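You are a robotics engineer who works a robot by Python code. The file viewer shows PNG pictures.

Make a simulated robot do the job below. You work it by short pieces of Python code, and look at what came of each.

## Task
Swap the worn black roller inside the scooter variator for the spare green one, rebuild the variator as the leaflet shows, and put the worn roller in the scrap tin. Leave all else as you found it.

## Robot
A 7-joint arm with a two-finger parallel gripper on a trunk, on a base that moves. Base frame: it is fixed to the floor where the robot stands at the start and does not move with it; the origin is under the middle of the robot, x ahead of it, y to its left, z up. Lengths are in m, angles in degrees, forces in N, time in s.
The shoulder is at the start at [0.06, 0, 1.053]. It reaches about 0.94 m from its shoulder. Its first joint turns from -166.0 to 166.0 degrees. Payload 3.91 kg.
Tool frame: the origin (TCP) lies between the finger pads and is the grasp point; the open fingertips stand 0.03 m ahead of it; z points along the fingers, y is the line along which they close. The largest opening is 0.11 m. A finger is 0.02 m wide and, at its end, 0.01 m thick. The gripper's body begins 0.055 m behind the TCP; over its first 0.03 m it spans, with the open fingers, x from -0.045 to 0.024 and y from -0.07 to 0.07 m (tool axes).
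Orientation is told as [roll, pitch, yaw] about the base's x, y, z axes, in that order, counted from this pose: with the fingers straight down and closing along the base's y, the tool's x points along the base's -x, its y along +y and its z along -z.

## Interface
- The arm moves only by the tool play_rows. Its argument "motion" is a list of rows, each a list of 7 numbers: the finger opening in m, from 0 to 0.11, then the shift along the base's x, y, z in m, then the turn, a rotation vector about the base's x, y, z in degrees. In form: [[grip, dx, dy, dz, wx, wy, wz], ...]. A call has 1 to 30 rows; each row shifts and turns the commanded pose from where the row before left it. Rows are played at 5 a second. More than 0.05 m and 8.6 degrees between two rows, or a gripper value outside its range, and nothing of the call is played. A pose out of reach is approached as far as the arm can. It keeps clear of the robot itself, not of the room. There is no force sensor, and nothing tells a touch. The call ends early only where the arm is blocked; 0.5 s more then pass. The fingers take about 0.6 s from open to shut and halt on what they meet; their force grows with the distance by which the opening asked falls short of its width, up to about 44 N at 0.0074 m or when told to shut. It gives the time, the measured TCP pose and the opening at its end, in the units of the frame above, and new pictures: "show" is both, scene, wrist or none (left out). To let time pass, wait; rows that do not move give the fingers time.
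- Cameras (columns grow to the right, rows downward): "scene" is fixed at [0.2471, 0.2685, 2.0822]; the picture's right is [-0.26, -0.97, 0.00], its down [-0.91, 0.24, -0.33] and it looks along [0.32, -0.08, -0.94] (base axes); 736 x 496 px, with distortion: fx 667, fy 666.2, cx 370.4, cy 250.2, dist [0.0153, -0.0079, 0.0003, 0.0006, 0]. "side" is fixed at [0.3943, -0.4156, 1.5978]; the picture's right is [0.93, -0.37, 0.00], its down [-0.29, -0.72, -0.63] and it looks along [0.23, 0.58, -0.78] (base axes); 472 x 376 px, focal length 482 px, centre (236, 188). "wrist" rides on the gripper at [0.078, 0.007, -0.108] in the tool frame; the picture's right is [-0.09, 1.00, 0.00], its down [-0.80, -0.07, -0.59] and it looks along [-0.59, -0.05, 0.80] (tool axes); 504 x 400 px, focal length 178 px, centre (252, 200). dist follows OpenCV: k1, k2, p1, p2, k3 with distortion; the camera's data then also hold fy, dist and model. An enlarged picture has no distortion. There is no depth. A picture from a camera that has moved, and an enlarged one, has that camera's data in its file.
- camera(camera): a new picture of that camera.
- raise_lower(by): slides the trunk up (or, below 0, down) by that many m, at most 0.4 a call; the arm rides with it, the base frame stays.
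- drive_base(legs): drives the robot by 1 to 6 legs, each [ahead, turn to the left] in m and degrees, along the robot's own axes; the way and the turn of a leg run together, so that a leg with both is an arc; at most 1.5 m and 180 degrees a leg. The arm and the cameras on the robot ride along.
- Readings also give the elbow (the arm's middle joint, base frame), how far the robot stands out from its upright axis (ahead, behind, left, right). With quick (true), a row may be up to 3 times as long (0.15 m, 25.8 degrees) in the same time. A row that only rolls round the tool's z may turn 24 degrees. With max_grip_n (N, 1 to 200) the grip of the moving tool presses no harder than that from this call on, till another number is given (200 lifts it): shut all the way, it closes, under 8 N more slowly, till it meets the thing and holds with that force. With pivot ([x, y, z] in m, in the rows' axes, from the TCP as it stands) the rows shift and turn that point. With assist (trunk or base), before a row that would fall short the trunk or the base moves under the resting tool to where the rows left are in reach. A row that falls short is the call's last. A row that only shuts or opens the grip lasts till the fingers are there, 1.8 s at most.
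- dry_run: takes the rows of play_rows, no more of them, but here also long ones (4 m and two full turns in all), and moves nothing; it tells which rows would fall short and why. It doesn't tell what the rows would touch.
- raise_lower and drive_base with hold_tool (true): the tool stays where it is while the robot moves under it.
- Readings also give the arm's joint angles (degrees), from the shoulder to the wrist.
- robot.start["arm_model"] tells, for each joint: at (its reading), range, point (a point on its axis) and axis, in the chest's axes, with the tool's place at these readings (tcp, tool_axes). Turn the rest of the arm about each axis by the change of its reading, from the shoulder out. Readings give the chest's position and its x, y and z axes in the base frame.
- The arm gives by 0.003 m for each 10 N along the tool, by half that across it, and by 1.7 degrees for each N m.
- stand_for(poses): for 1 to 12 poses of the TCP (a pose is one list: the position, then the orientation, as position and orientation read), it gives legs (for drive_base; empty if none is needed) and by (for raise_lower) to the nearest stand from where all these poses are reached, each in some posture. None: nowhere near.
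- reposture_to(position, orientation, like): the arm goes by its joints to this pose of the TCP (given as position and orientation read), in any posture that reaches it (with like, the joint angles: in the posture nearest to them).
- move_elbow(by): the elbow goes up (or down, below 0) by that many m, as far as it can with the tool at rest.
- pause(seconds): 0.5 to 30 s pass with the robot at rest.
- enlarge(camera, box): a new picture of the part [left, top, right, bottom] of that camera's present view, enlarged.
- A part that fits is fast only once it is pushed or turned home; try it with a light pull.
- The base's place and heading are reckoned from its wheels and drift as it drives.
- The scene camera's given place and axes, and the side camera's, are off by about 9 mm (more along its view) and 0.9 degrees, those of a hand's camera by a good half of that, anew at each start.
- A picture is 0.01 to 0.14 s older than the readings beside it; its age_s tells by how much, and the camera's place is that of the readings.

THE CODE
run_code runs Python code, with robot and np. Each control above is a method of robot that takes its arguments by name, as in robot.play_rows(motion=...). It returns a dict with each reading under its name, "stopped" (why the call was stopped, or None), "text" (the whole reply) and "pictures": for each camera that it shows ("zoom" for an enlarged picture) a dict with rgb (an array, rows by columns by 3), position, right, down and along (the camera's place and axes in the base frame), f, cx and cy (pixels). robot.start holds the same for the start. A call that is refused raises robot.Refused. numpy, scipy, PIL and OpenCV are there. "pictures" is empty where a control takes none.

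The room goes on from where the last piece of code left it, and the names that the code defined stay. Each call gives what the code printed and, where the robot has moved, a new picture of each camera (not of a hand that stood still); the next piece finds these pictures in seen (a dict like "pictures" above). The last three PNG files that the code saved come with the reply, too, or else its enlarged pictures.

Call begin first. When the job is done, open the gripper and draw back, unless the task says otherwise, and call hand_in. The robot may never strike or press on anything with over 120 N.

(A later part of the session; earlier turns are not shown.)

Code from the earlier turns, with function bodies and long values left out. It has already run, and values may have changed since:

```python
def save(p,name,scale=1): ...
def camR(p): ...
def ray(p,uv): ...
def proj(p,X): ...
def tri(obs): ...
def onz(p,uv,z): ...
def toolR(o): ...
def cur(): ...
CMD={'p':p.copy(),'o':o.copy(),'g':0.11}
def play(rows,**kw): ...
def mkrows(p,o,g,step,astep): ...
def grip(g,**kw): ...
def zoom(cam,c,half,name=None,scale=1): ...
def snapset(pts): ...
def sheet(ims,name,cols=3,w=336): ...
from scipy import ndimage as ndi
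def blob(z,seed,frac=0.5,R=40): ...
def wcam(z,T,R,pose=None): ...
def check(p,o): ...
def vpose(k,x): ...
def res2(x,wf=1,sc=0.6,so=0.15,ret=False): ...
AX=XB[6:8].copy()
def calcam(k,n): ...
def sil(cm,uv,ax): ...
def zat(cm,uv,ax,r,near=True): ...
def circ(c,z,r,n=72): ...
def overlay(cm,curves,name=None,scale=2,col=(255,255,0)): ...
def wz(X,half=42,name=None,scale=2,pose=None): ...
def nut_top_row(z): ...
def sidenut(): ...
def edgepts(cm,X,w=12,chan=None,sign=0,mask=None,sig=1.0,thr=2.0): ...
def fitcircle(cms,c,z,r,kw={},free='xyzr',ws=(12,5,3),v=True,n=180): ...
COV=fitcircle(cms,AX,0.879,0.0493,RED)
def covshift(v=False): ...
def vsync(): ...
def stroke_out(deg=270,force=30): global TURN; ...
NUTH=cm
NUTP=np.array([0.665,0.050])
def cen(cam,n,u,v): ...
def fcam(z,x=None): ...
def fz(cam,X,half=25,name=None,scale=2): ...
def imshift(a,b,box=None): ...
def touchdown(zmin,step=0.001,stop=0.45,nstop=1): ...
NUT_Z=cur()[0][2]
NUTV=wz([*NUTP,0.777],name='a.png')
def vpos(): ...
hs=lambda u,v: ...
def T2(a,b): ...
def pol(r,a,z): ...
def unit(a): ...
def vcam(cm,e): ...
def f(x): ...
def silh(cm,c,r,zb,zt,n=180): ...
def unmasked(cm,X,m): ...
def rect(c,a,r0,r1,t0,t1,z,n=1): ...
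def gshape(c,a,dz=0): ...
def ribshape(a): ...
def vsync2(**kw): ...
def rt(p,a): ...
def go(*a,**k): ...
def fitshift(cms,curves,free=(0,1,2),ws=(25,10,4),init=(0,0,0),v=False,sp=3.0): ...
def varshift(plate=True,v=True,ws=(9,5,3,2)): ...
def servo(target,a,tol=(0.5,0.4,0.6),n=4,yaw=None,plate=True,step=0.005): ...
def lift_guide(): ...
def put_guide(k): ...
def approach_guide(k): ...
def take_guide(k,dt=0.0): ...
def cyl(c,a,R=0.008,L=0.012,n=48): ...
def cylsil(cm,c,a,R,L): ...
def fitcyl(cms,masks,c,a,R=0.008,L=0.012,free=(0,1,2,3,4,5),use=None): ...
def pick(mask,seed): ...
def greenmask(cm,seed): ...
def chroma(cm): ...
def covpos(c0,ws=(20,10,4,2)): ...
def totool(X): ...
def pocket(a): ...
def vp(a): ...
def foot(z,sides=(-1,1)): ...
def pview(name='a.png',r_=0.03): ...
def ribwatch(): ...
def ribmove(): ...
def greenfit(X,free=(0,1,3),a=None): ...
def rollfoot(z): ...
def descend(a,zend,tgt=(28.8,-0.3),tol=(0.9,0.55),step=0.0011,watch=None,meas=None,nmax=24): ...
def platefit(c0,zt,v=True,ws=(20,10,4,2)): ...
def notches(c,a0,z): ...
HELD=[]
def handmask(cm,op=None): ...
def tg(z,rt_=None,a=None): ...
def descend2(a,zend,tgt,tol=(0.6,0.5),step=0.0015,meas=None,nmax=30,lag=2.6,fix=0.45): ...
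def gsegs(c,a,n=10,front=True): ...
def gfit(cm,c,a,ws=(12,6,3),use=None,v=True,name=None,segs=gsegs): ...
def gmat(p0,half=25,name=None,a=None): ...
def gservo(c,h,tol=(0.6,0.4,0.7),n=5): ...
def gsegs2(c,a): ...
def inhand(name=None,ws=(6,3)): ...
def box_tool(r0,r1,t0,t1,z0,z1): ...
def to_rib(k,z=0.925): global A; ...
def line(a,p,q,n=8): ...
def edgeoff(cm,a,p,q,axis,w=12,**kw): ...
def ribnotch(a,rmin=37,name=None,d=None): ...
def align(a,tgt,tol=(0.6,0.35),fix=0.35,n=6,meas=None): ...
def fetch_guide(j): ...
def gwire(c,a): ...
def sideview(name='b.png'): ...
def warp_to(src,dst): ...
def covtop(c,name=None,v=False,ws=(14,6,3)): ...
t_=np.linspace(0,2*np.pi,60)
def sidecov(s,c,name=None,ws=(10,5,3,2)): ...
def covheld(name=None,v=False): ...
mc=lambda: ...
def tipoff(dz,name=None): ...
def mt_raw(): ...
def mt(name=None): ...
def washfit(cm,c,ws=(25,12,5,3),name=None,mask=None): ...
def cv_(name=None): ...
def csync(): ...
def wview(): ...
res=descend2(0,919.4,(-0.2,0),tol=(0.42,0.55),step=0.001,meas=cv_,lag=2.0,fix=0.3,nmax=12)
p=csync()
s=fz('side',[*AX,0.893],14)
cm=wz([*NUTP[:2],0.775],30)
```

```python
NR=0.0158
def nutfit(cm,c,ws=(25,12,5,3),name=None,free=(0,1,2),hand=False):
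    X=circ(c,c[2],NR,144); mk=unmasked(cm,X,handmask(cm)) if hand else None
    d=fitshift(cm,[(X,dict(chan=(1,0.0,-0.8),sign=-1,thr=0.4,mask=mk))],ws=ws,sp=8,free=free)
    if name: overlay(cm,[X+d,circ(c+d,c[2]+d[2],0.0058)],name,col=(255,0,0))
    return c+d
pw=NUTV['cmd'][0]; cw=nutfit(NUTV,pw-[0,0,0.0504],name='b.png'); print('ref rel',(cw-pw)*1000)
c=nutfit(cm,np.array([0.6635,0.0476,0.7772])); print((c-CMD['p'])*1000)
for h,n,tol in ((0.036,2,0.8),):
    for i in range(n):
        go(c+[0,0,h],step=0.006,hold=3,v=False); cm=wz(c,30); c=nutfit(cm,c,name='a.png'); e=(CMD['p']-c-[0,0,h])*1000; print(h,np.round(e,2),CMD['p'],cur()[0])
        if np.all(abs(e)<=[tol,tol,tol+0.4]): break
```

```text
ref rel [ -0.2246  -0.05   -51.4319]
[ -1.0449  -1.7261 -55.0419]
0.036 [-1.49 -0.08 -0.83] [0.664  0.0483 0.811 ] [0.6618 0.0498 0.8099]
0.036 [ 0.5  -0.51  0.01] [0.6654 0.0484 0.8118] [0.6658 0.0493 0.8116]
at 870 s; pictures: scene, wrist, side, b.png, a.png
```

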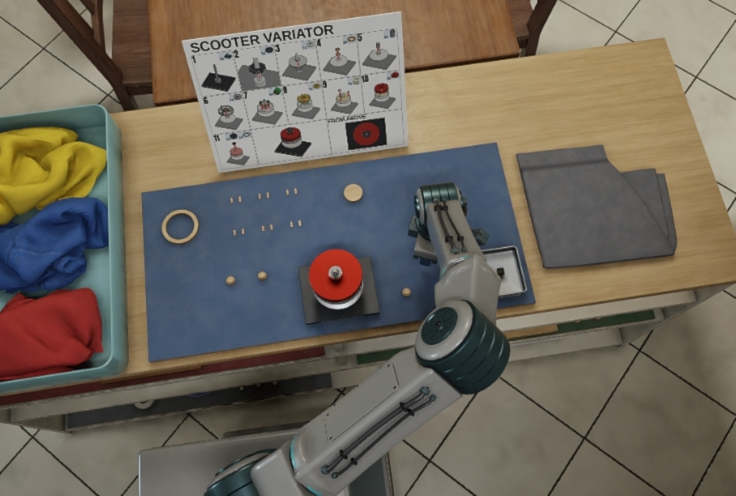

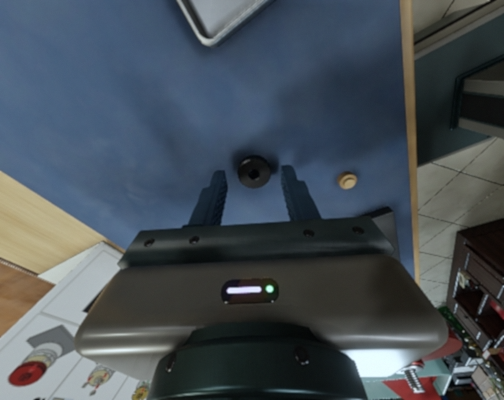

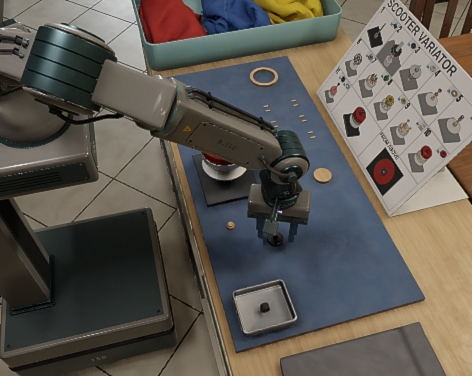

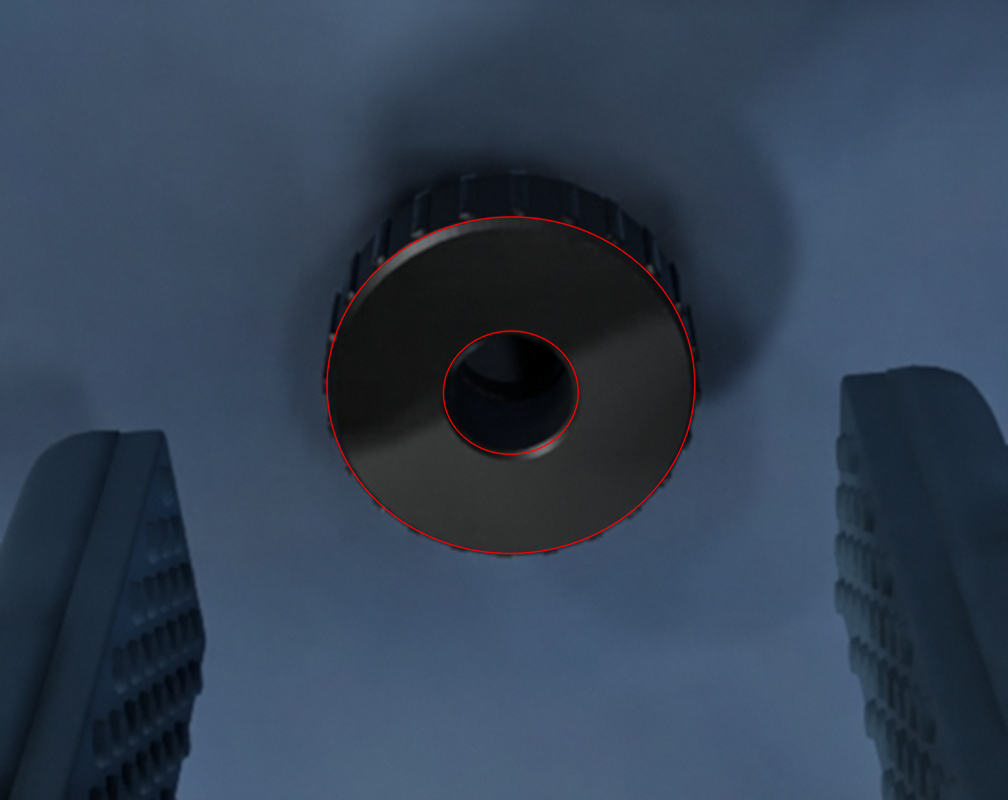

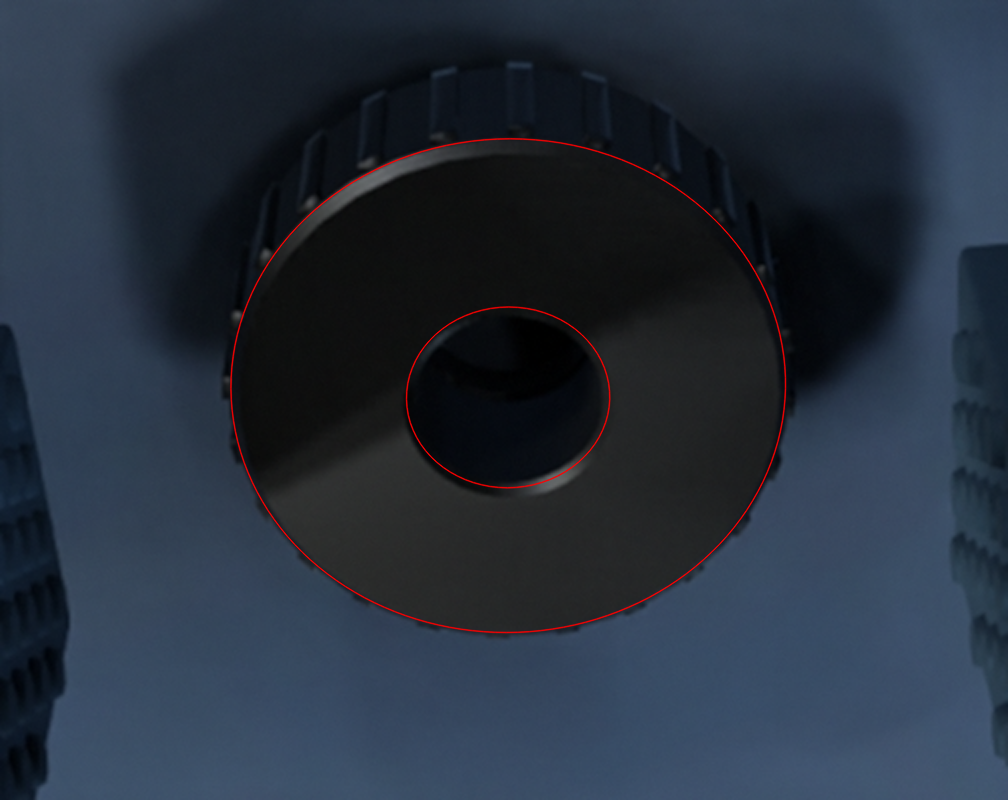

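```python
NZ=0.0208
for i in range(7):
    go(c+[0,0,NZ],step=0.005,hold=3,v=False); cm=wz(c,30); c=nutfit(cm,c,name='a.png'); e=totool(c)-[0,0,NZ*1000]; print(np.round(e,2),CMD['p'],cur()[0])
    if np.all(abs(e)<=[0.35,0.7,0.7]): break
NH0=totool(c)
grip(0.0,max_grip_n=30)
go(d=[0,0,0.025],step=0.008,hold=3)
cw=CMD['p']+toolR(CMD['o'])@NH0/1000; cm=wz(cw,30); c=nutfit(cm,cw,ws=(10,5,3),name='b.png',hand=True); print(totool(c))
c2=nutfit(cm,cw,ws=(10,5,3),free=(0,1),hand=True); NH=totool(c2); print(NH)
```

```text
[-0.03 -0.15  0.43] [0.6649 0.0489 0.7966] [0.6633 0.0492 0.7959]
grip 0.0 -> 0.0291 err mm [-1.4  0.  -0.7] None
cmd [0.6649 0.0489 0.8216] [ 0.  0. 60.] err mm [1.1 1.6 1. ] [-0.2  0.   0. ] open 0.0291 j7 -67.9
[ 0.0684 -0.0492 20.6539]
[-0.2528 -0.0746 21.2257]
at 874 s; pictures: scene, wrist, side, a.png, b.png
```

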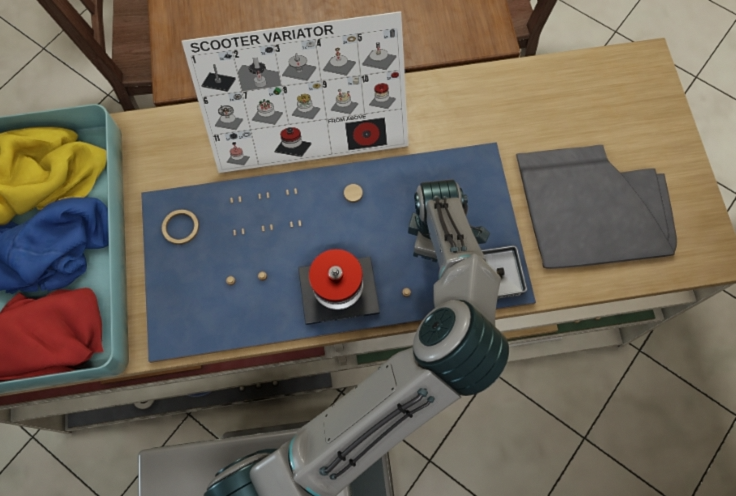

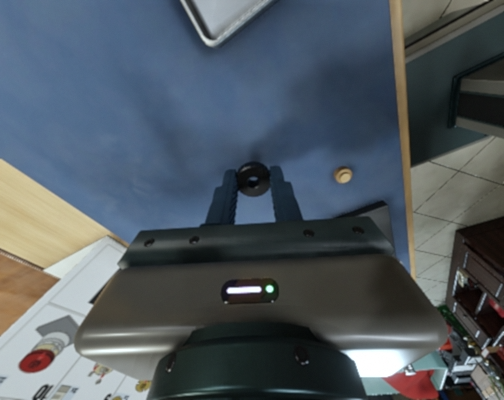

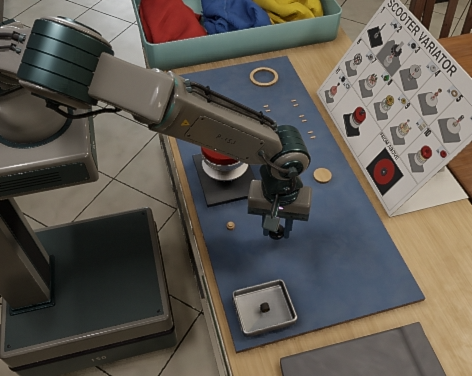

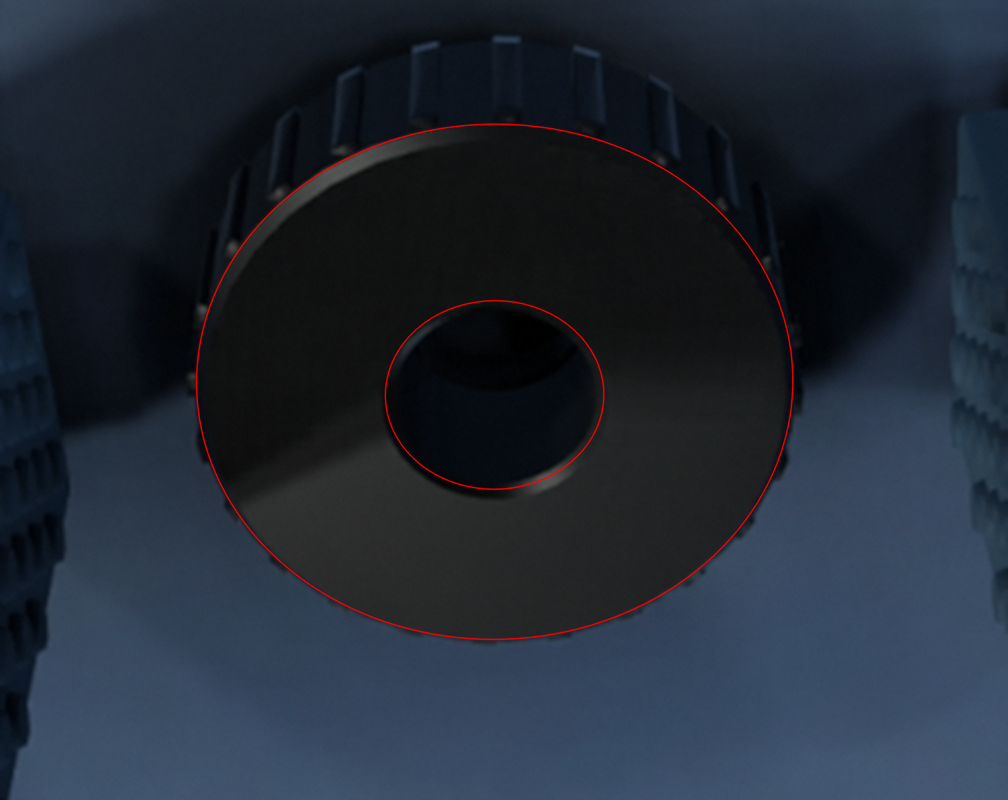

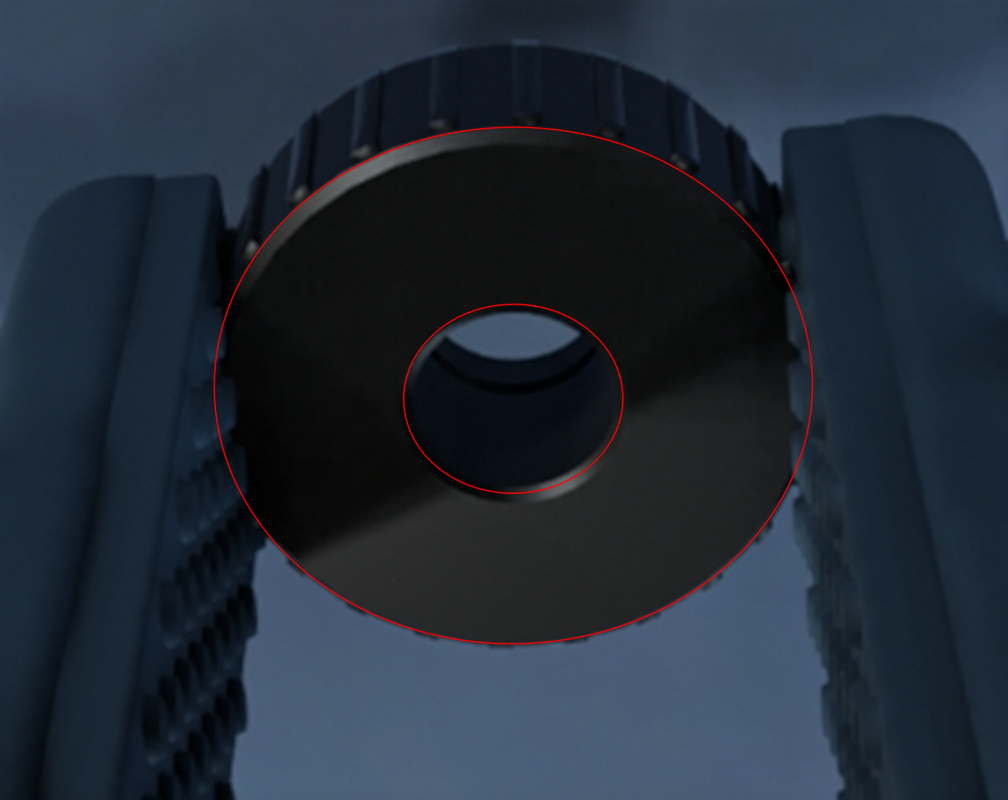

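```python
HELD[:]=[np.concatenate([np.stack([0.0167*np.cos(t_),0.0167*np.sin(t_),np.full(60,z)],1) for z in (0.0195,0.031)])]
go([CMD['p'][0],CMD['p'][1],0.97],v=False)
go([*AX,0.97],yaw=100,v=False,hold=3); print(csync())
go([*AX,0.968],hold=3,v=False); print(csync())
cm=wz([*AX,0.9028],24)
overlay(cm,[circ(COV,0.9028,0.004),circ(COV,0.8897,0.0122)],'a.png',col=(0,255,0))
go([*AX,0.945],step=0.008,hold=3); print(csync())
res=descend2(0,940.5,(0,0),tol=(0.5,0.5),step=0.0015,meas=cv_,lag=3,fix=0.35); print(res)
fz('side',[*AX,0.905],16,'b.png')
```

```text
[ -0.19   0.28 969.26]
[ -0.13  -0.21 968.75]
cmd [0.6288 0.2463 0.945 ] [  0.   0. 100.] err mm [-0.7  0.7 -0.9] [-0.2  0.  -0.1] open 0.0291 j7 -84.7
[  0.14   0.61 945.15]
[  0.19   0.23 945.15] [  0.15   0.63 945.24]
[  0.19  -0.12 945.15] [ -0.06  -0.45 944.95]
[  0.19  -0.12 943.65] [ -0.03  -0.49 943.55]
[  0.19  -0.12 942.15] [  0.26   0.4  942.29]
[  0.19  -0.12 940.65] [  0.31   0.35 940.88]
[  0.19  -0.12 939.15] [  0.17  -0.73 939.61]
[  0.19   0.23 939.15] [ -0.56   0.39 940.36]
[  0.54   0.23 939.15] [ -0.46   0.36 940.08]
('end', array([ -0.46,   0.36, 940.08]))
at 888 s; pictures: scene, wrist, side, a.png, b.png
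```

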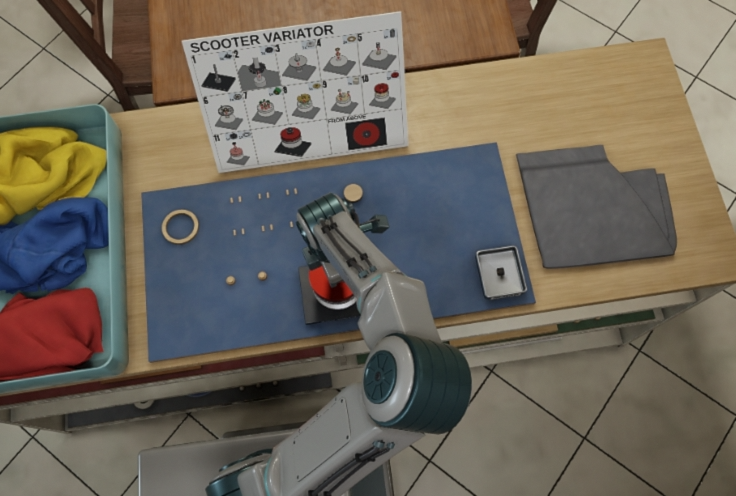

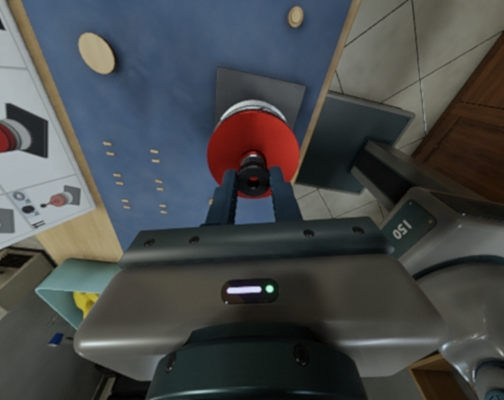

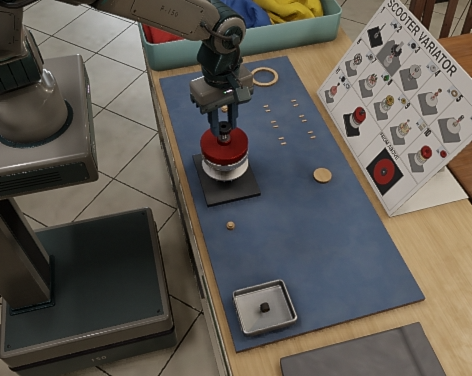

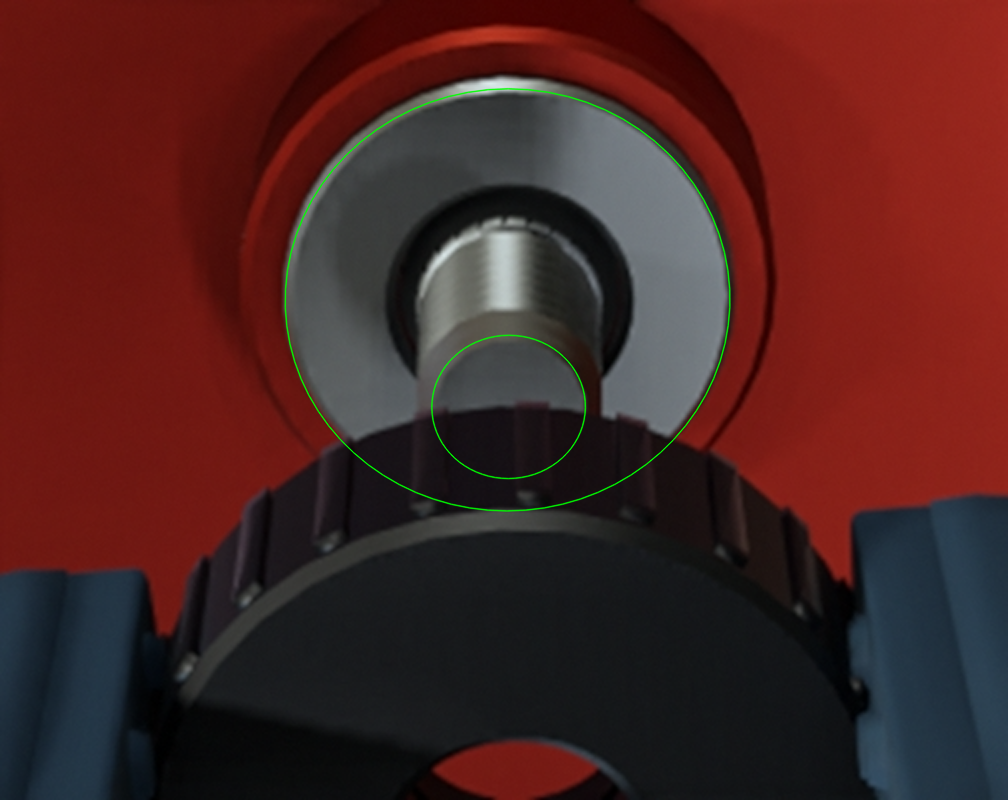

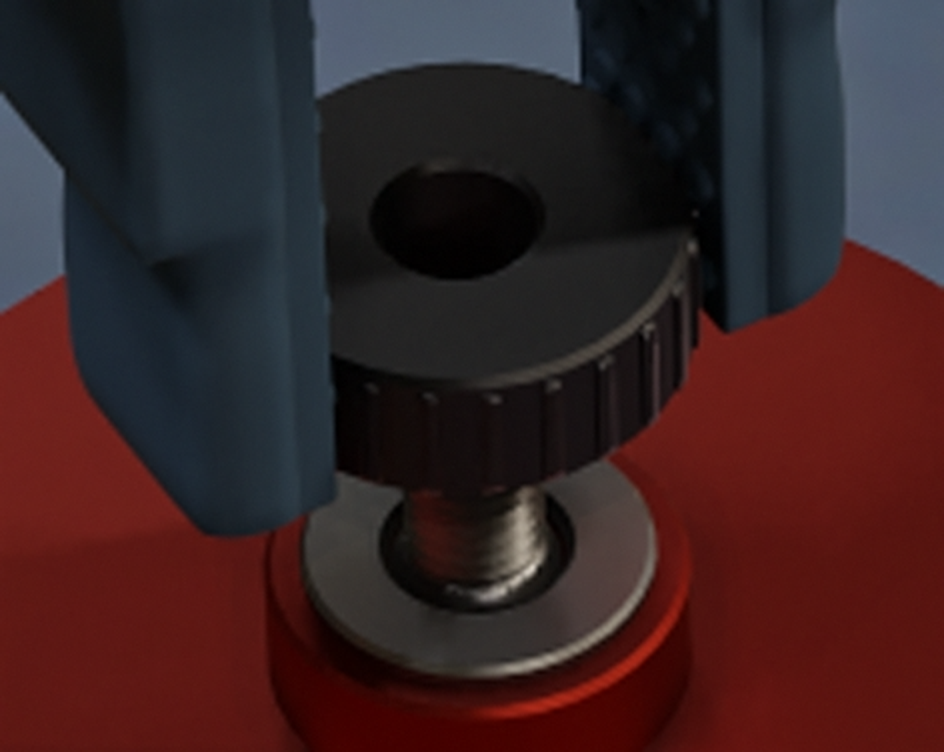

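```python
res=descend2(0,928.0,(0,0),tol=(0.55,0.55),step=0.0012,meas=cv_,lag=2.0,fix=0.35,nmax=24); print(res)
fz('side',[*AX,0.900],16,'b.png'); wz([*AX,0.905],26,'a.png')
```

```text
[  0.54   0.23 937.95] [ -0.31   0.26 939.03]
[  0.54   0.23 936.75] [ -0.25   0.13 937.78]
[  0.54   0.23 935.55] [ -0.16  -0.25 936.03]
[  0.54   0.23 934.35] [ -0.08  -0.21 935.77]
[  0.54   0.23 933.15] [  0.12   0.53 933.65]
[  0.54   0.23 931.95] [  0.23   0.46 932.31]
[  0.54   0.23 930.75] [  0.22   0.4  931.07]
[  0.54   0.23 929.55] [ -0.19   0.34 929.72]
[  0.54   0.23 928.35] [ -0.19   0.4  929.67]
[  0.54   0.23 927.15] [ -0.19   0.35 929.7 ]
[  0.54   0.23 925.95] [ -0.18   0.34 929.68]
('blocked', array([ -0.18,   0.34, 929.68]))
at 900 s; pictures: scene, wrist, side, b.png, a.png
```

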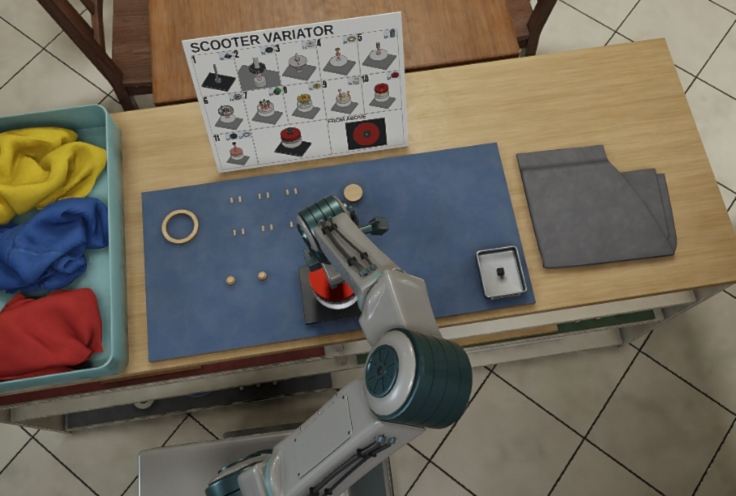

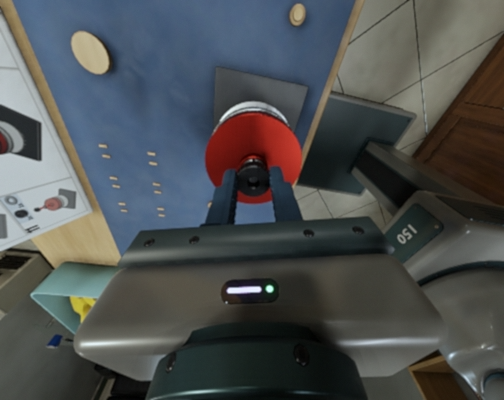

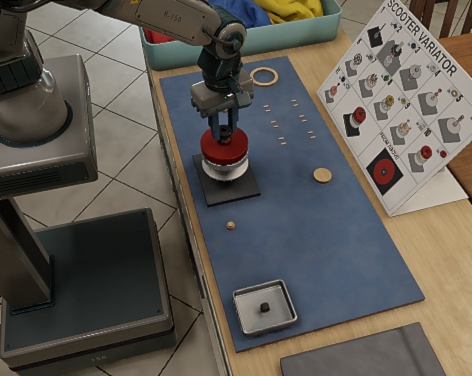

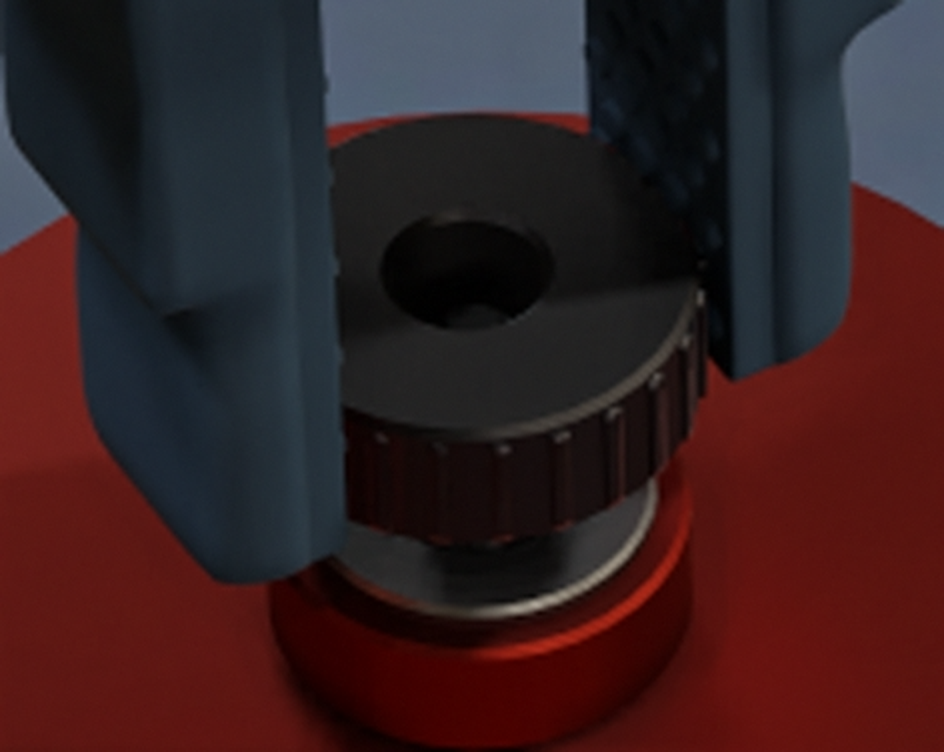

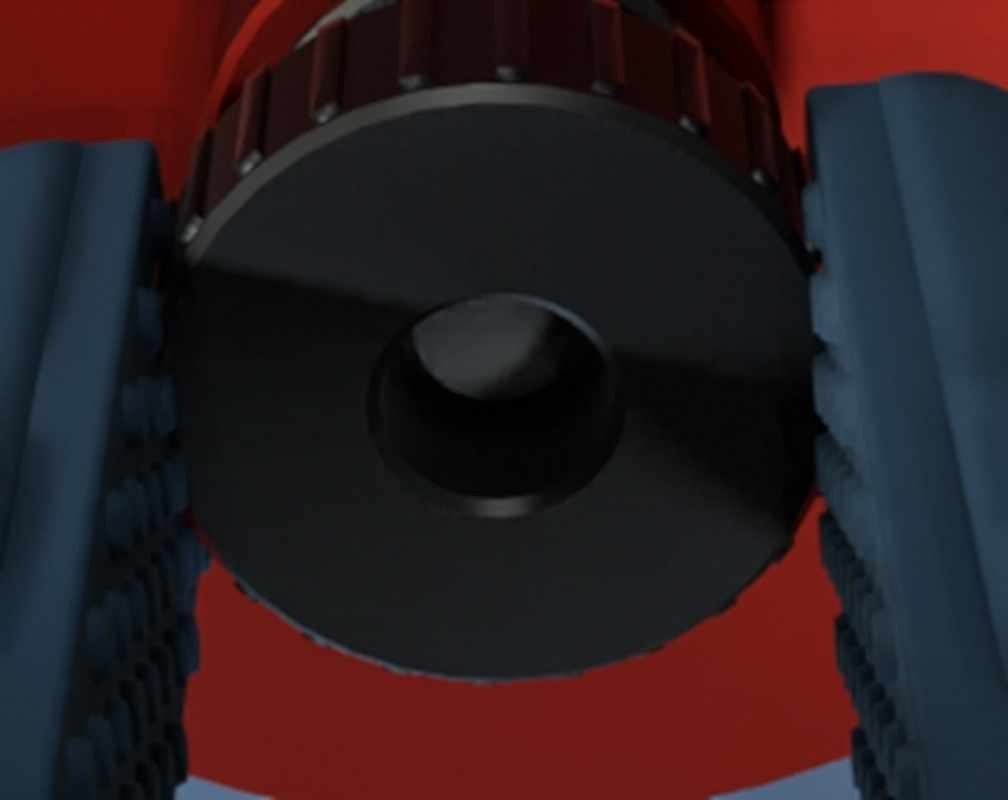

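```python
go(d=[0,0,0.002],hold=2,v=False); print(cv_())
TIN=0
for i in range(3):
    go(yaw=CMD['o'][2]-90,d=[0,0,-0.0015/4],astep=8,hold=2); TIN+=90; print(TIN,cv_(),np.round(CMD['p'][2]*1000,2))
z0=cv_()[2]
go(d=[0,0,(z0+2.2)/1000-CMD['p'][2]],hold=3,v=False); print('pull',z0,cv_(),CMD['p'][2])
fz('side',[*AX,0.900],16,'b.png'); wz([*AX,0.905],26,'a.png')
```

```text
[ -0.17   0.33 929.69]
cmd [0.6293 0.2465 0.9276] [ 0.  0. 10.] err mm [-1.2  1.3  1.7] [-0.2  0.1  0.1] open 0.0291 j7 -9.3
90 [  0.07   0.   929.09] 927.58
cmd [0.6293 0.2465 0.9272] [  0.   0. -80.] err mm [0.3 0.6 1.9] [-0.1 -0.1  0.3] open 0.0291 j7 66.3
180 [ -0.2   -0.18 929.03] 927.2
cmd [0.6293 0.2465 0.9268] [   0.    0. -170.] err mm [0.1 0.7 1.9] [-0.2  0.   0.2] open 0.0291 j7 143.2
270 [ -0.73  -0.02 928.26] 926.83
pull 928.26 [ -0.74  -0.02 928.26] 0.9304600000000001
at 911 s; pictures: scene, wrist, side, b.png, a.png
```

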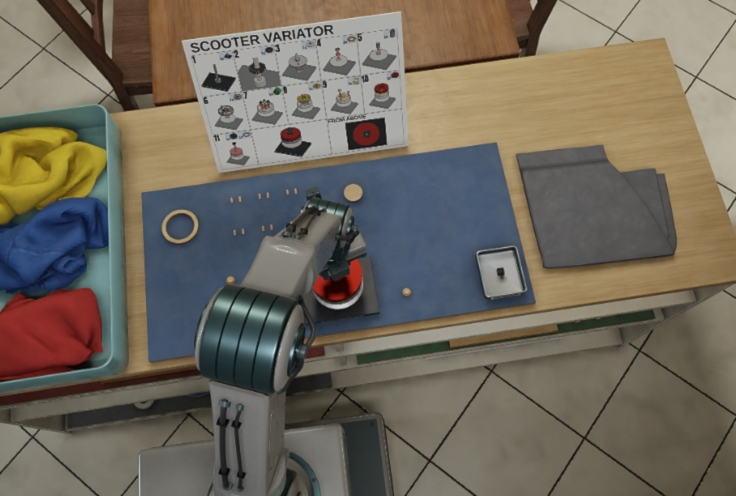

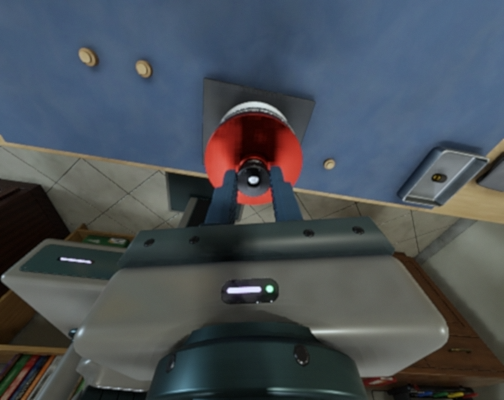

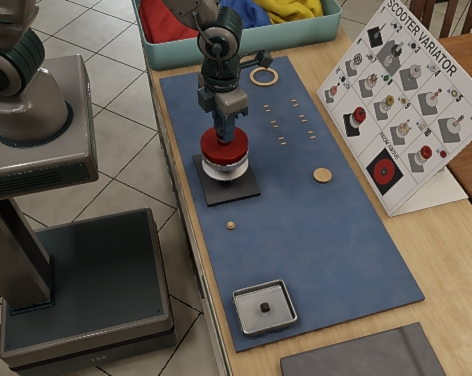

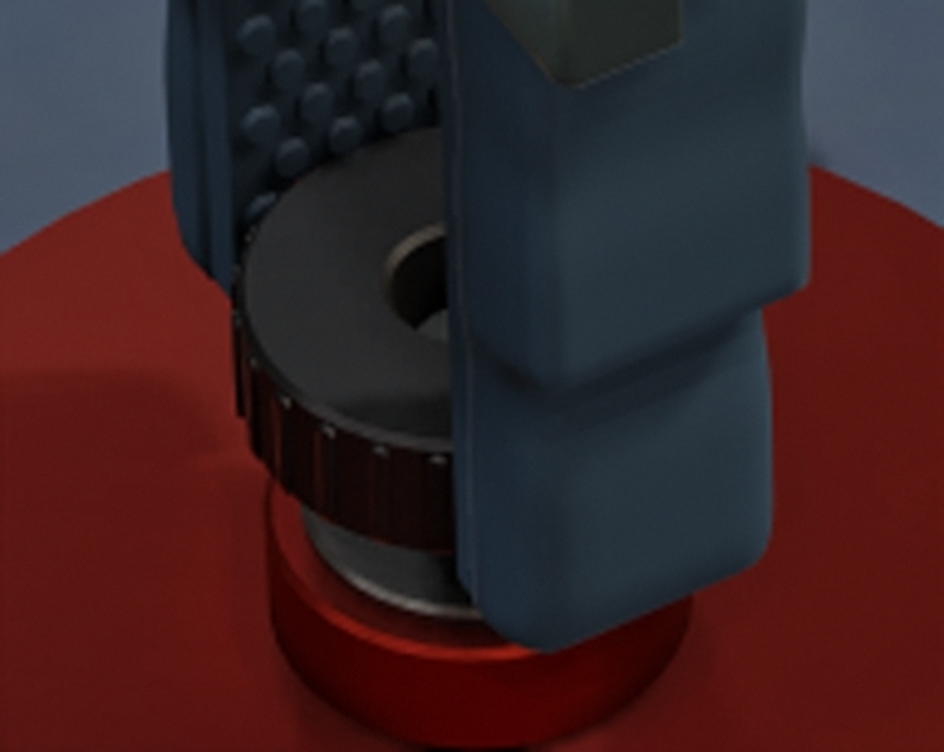

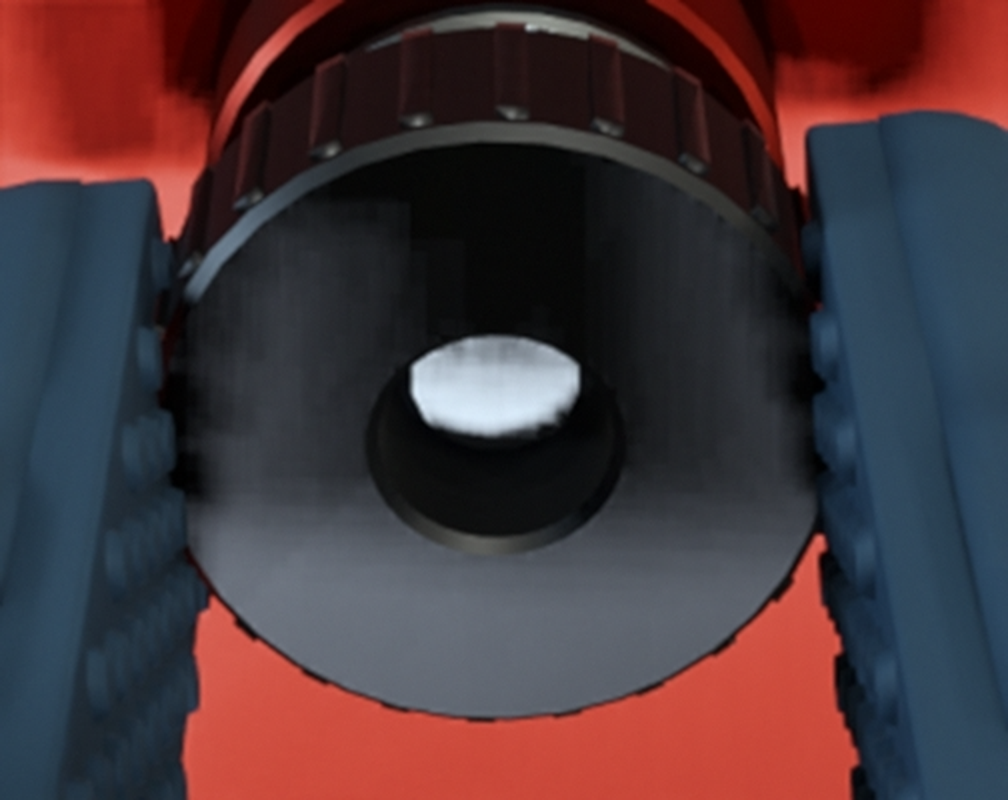

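```python
def regrip(force=30):
    zt=0.9296-TIN/360*0.0015
    p=cv_(); go(d=[0,0,p[2]/1000-CMD['p'][2]],hold=1,v=False)
    grip(0.052); HELD[:]=[]
    go([*AX,zt],yaw=100,astep=8.4,hold=3,v=False); csync()
    for i in range(3):
        go([*AX,zt],step=0.003,hold=3,v=False); p=csync()
        if np.all(abs(p-[0,0,zt*1000])<[0.6,0.6,0.8]): break
    print('regrip at',p)
    grip(0.0,max_grip_n=force)
    HELD[:]=[np.concatenate([np.stack([0.0167*np.cos(t_),0.0167*np.sin(t_),np.full(60,z)],1) for z in (0.0195,0.031)])]
    return p
def nutimg(): return wz(CMD['p']-[0,0,0.022],26)
def turn_in(deg):
    global TIN
    go(yaw=CMD['o'][2]-deg,d=[0,0,-0.0015*deg/360],astep=8,hold=2); TIN+=deg
ims=[]
for k in range(2):
    p=regrip(); a=nutimg(); turn_in(270); print(TIN,cv_()); ims+=[a,nutimg()]
sheet(ims,'a.png',cols=2,w=504)
fz('side',[*AX,0.900],16,'b.png')
```

```text
grip 0.052 -> 0.052 err mm [ 0.5 -0.3  0. ] None
regrip at [  0.04   0.17 928.7 ]
grip 0.0 -> 0.029 err mm [ 0.6  0.3 -1.1] None
cmd [0.6288 0.2464 0.9276] [   0.    0. -170.] err mm [ 0.7  0.8 -0.9] [0.  0.1 0. ] open 0.029 j7 142.9
540 [ -0.39  -0.04 927.11]
grip 0.052 -> 0.0519 err mm [0.9 1.  0.2] None
regrip at [ -0.16   0.58 927.16]
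grip 0.0 -> 0.0291 err mm [ 0.4  0.4 -1. ] None
cmd [0.6286 0.2468 0.926 ] [   0.    0. -170.] err mm [ 0.5  0.5 -0.7] [0. 0. 0.] open 0.0291 j7 143.3
810 [ -0.83  -0.15 925.62]
at 951 s; pictures: scene, wrist, side, a.png, b.png
```

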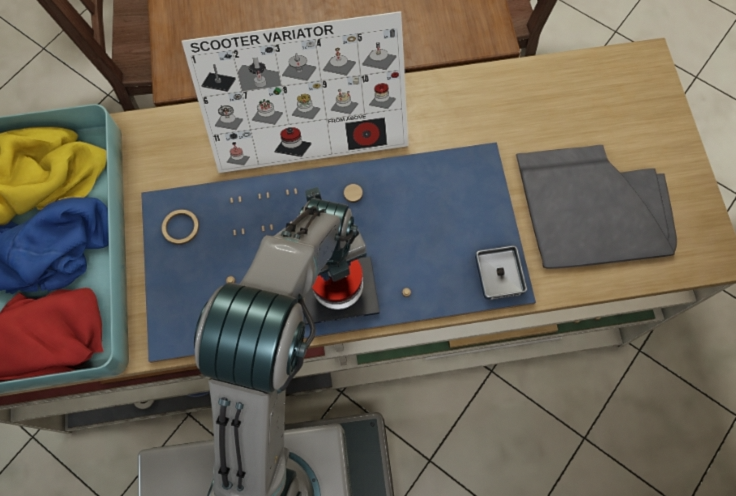

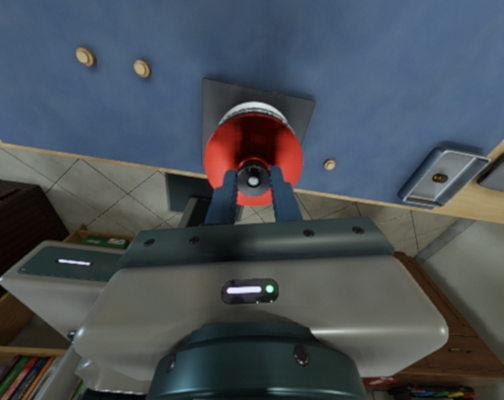

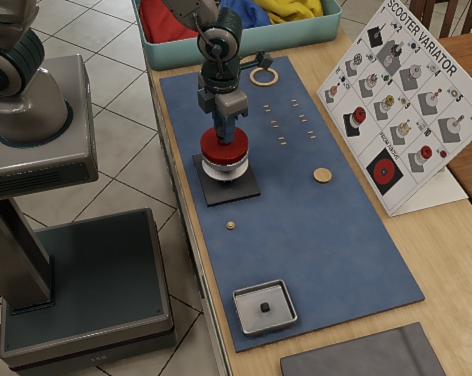

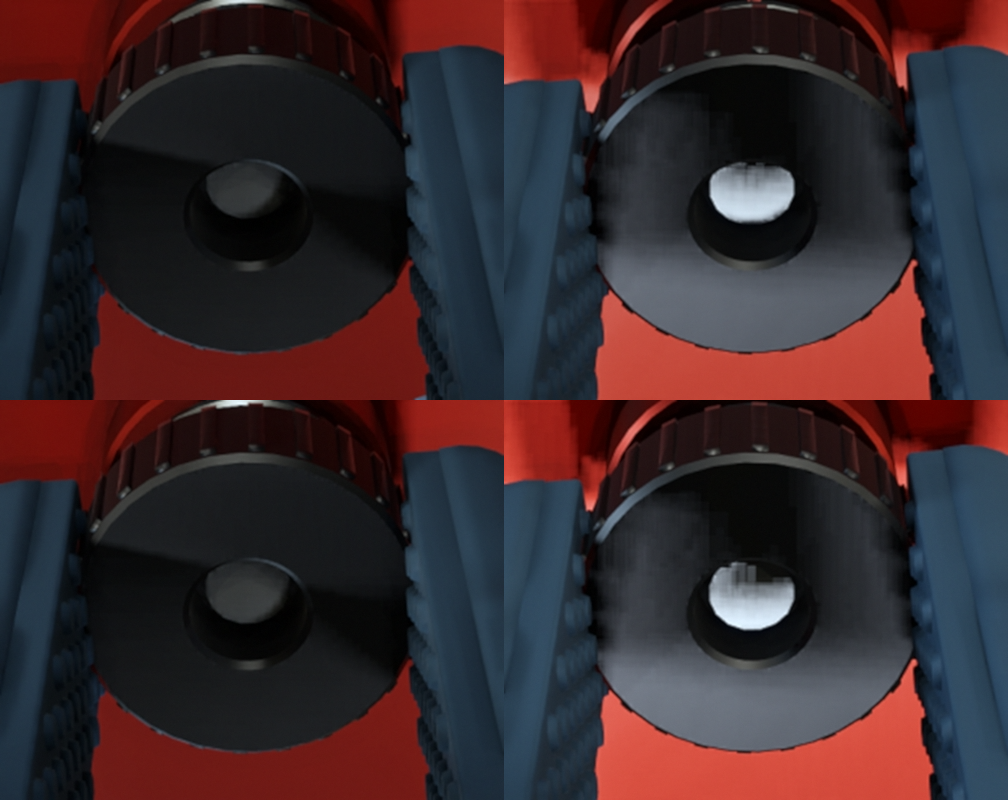

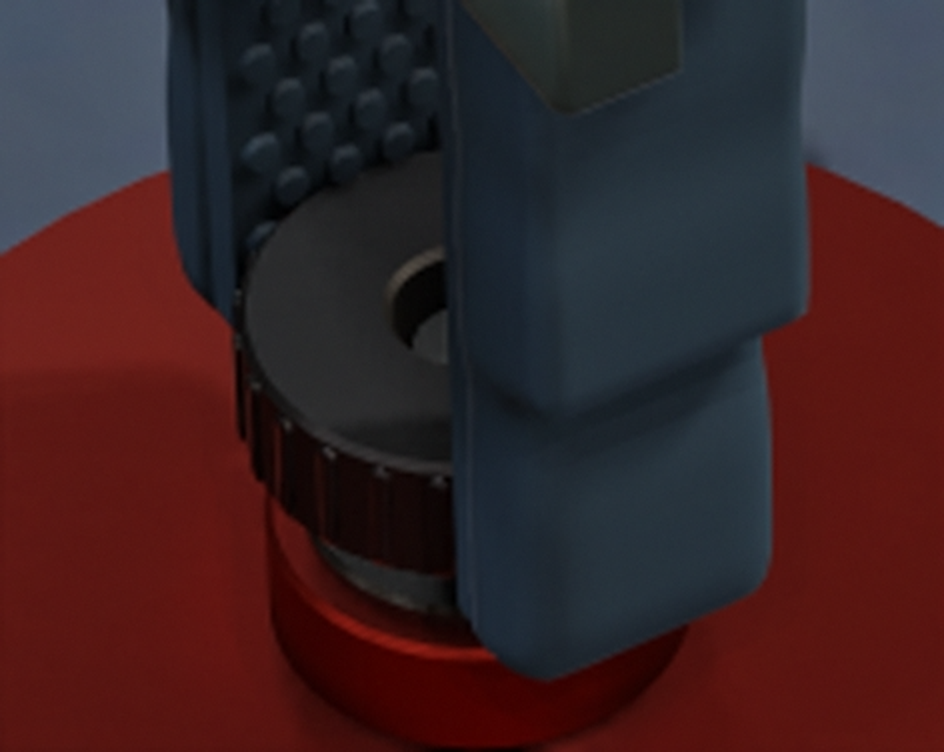

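```python
def kphase(cm):
    "phase (deg, mod 15) of the knurl relative to the tool, from the far silhouette and the near rib tops"
    a0=CMD['o'][2]+180; th=np.arange(-45,45,0.25); out=[]
    im=np.log(cm['rgb'].astype(np.float32).sum(2)+20)
    rows=[]
    for z in np.arange(-0.0285,-0.0215,0.0005):
        X=np.array([CMD['p']+0.0162*unit(a0+t)+[0,0,z] for t in th]); q=proj(cm,X)
        v=ndi.map_coordinates(im,[q[:,1]-0.5,q[:,0]-0.5],order=1,mode='nearest'); v=v-ndi.uniform_filter1d(v,60); rows.append(v)
    v=np.mean(rows,0); h=np.sum(v*np.exp(-2j*np.pi*th/15)); return round(float(-np.angle(h)/2/np.pi*15),1),round(float(abs(h)),1)
p=regrip(); a=nutimg(); print(kphase(a))
for i in range(3):
    turn_in(90); b=nutimg(); print(TIN,cv_(),kphase(b))
p=regrip(); a=nutimg(); print(kphase(a)); ims=[a]; S_pre=fz('side',[*AX,0.83],60)
for i in range(5):
    turn_in(37); b=nutimg(); ims.append(b); print(TIN,cv_(),kphase(b),np.round(cur()[1][2]-CMD['o'][2],1))
sheet(ims,'a.png',cols=3,w=420)
```

```text
grip 0.052 -> 0.0518 err mm [ 0.4  0.6 -0. ] None
regrip at [ -0.92  -0.72 926.44]
grip 0.0 -> 0.0291 err mm [ 1.2  0.9 -0.6] None
(-6.5, 18.8)
cmd [0.6279 0.2455 0.9261] [ 0.  0. 10.] err mm [-0.6  1.4 -0.7] [-0.1  0.   0.1] open 0.0291 j7 -8.7
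900 [ -0.95  -0.14 925.78] (7.5, 12.9)
cmd [0.6279 0.2455 0.9257] [  0.   0. -80.] err mm [ 1.4  2.3 -0.9] [0.1 0.  0.1] open 0.0291 j7 65.9
990 [ -0.33   0.82 925.68] (6.6, 19.2)
cmd [0.6279 0.2455 0.9253] [   0.    0. -170.] err mm [ 0.1  1.4 -1.6] [0.  0.3 0.1] open 0.0291 j7 143.1
1080 [  0.31   0.07 924.77] (-7.2, 28.8)
grip 0.052 -> 0.052 err mm [ 0.   0.7 -1.3] None
regrip at [  0.49   0.59 925.25]
grip 0.0 -> 0.029 err mm [-0.9  0.4  1.5] None
(-5.6, 20.1)
cmd [0.6293 0.2468 0.9251] [ 0.  0. 63.] err mm [-0.7  0.4  1.5] [ 0.2  0.1 -0.2] open 0.029 j7 -52.4
1117 [ -0.08   0.47 925.81] (-6.7, 13.0) -0.2
cmd [0.6293 0.2468 0.9249] [ 0.  0. 26.] err mm [-0.5  0.2  1.6] [0.1 0.1 0.1] open 0.029 j7 -22.5
1154 [  0.18   0.33 925.36] (-6.3, 14.9) 0.1
cmd [0.6293 0.2468 0.9248] [  0.   0. -11.] err mm [-0.6 -0.   1.5] [0.2 0.  0. ] open 0.029 j7 8.1
1191 [  0.23   0.04 925.13] (7.4, 17.1) 0.0
cmd [0.6293 0.2468 0.9246] [  0.   0. -48.] err mm [-0.4 -0.   0.6] [ 0.1  0.1 -0.1] open 0.029 j7 38.9
1228 [  0.14  -0.18 925.32] (7.0, 20.8) -0.1
cmd [0.6293 0.2468 0.9245] [  0.   0. -85.] err mm [-0.6 -0.   0.5] [0.2 0.1 0. ] open 0.029 j7 70.6
1265 [ -0.04  -0.39 925.11] (6.6, 15.1) 0.0
at 994 s; pictures: scene, wrist, side, a.png
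```

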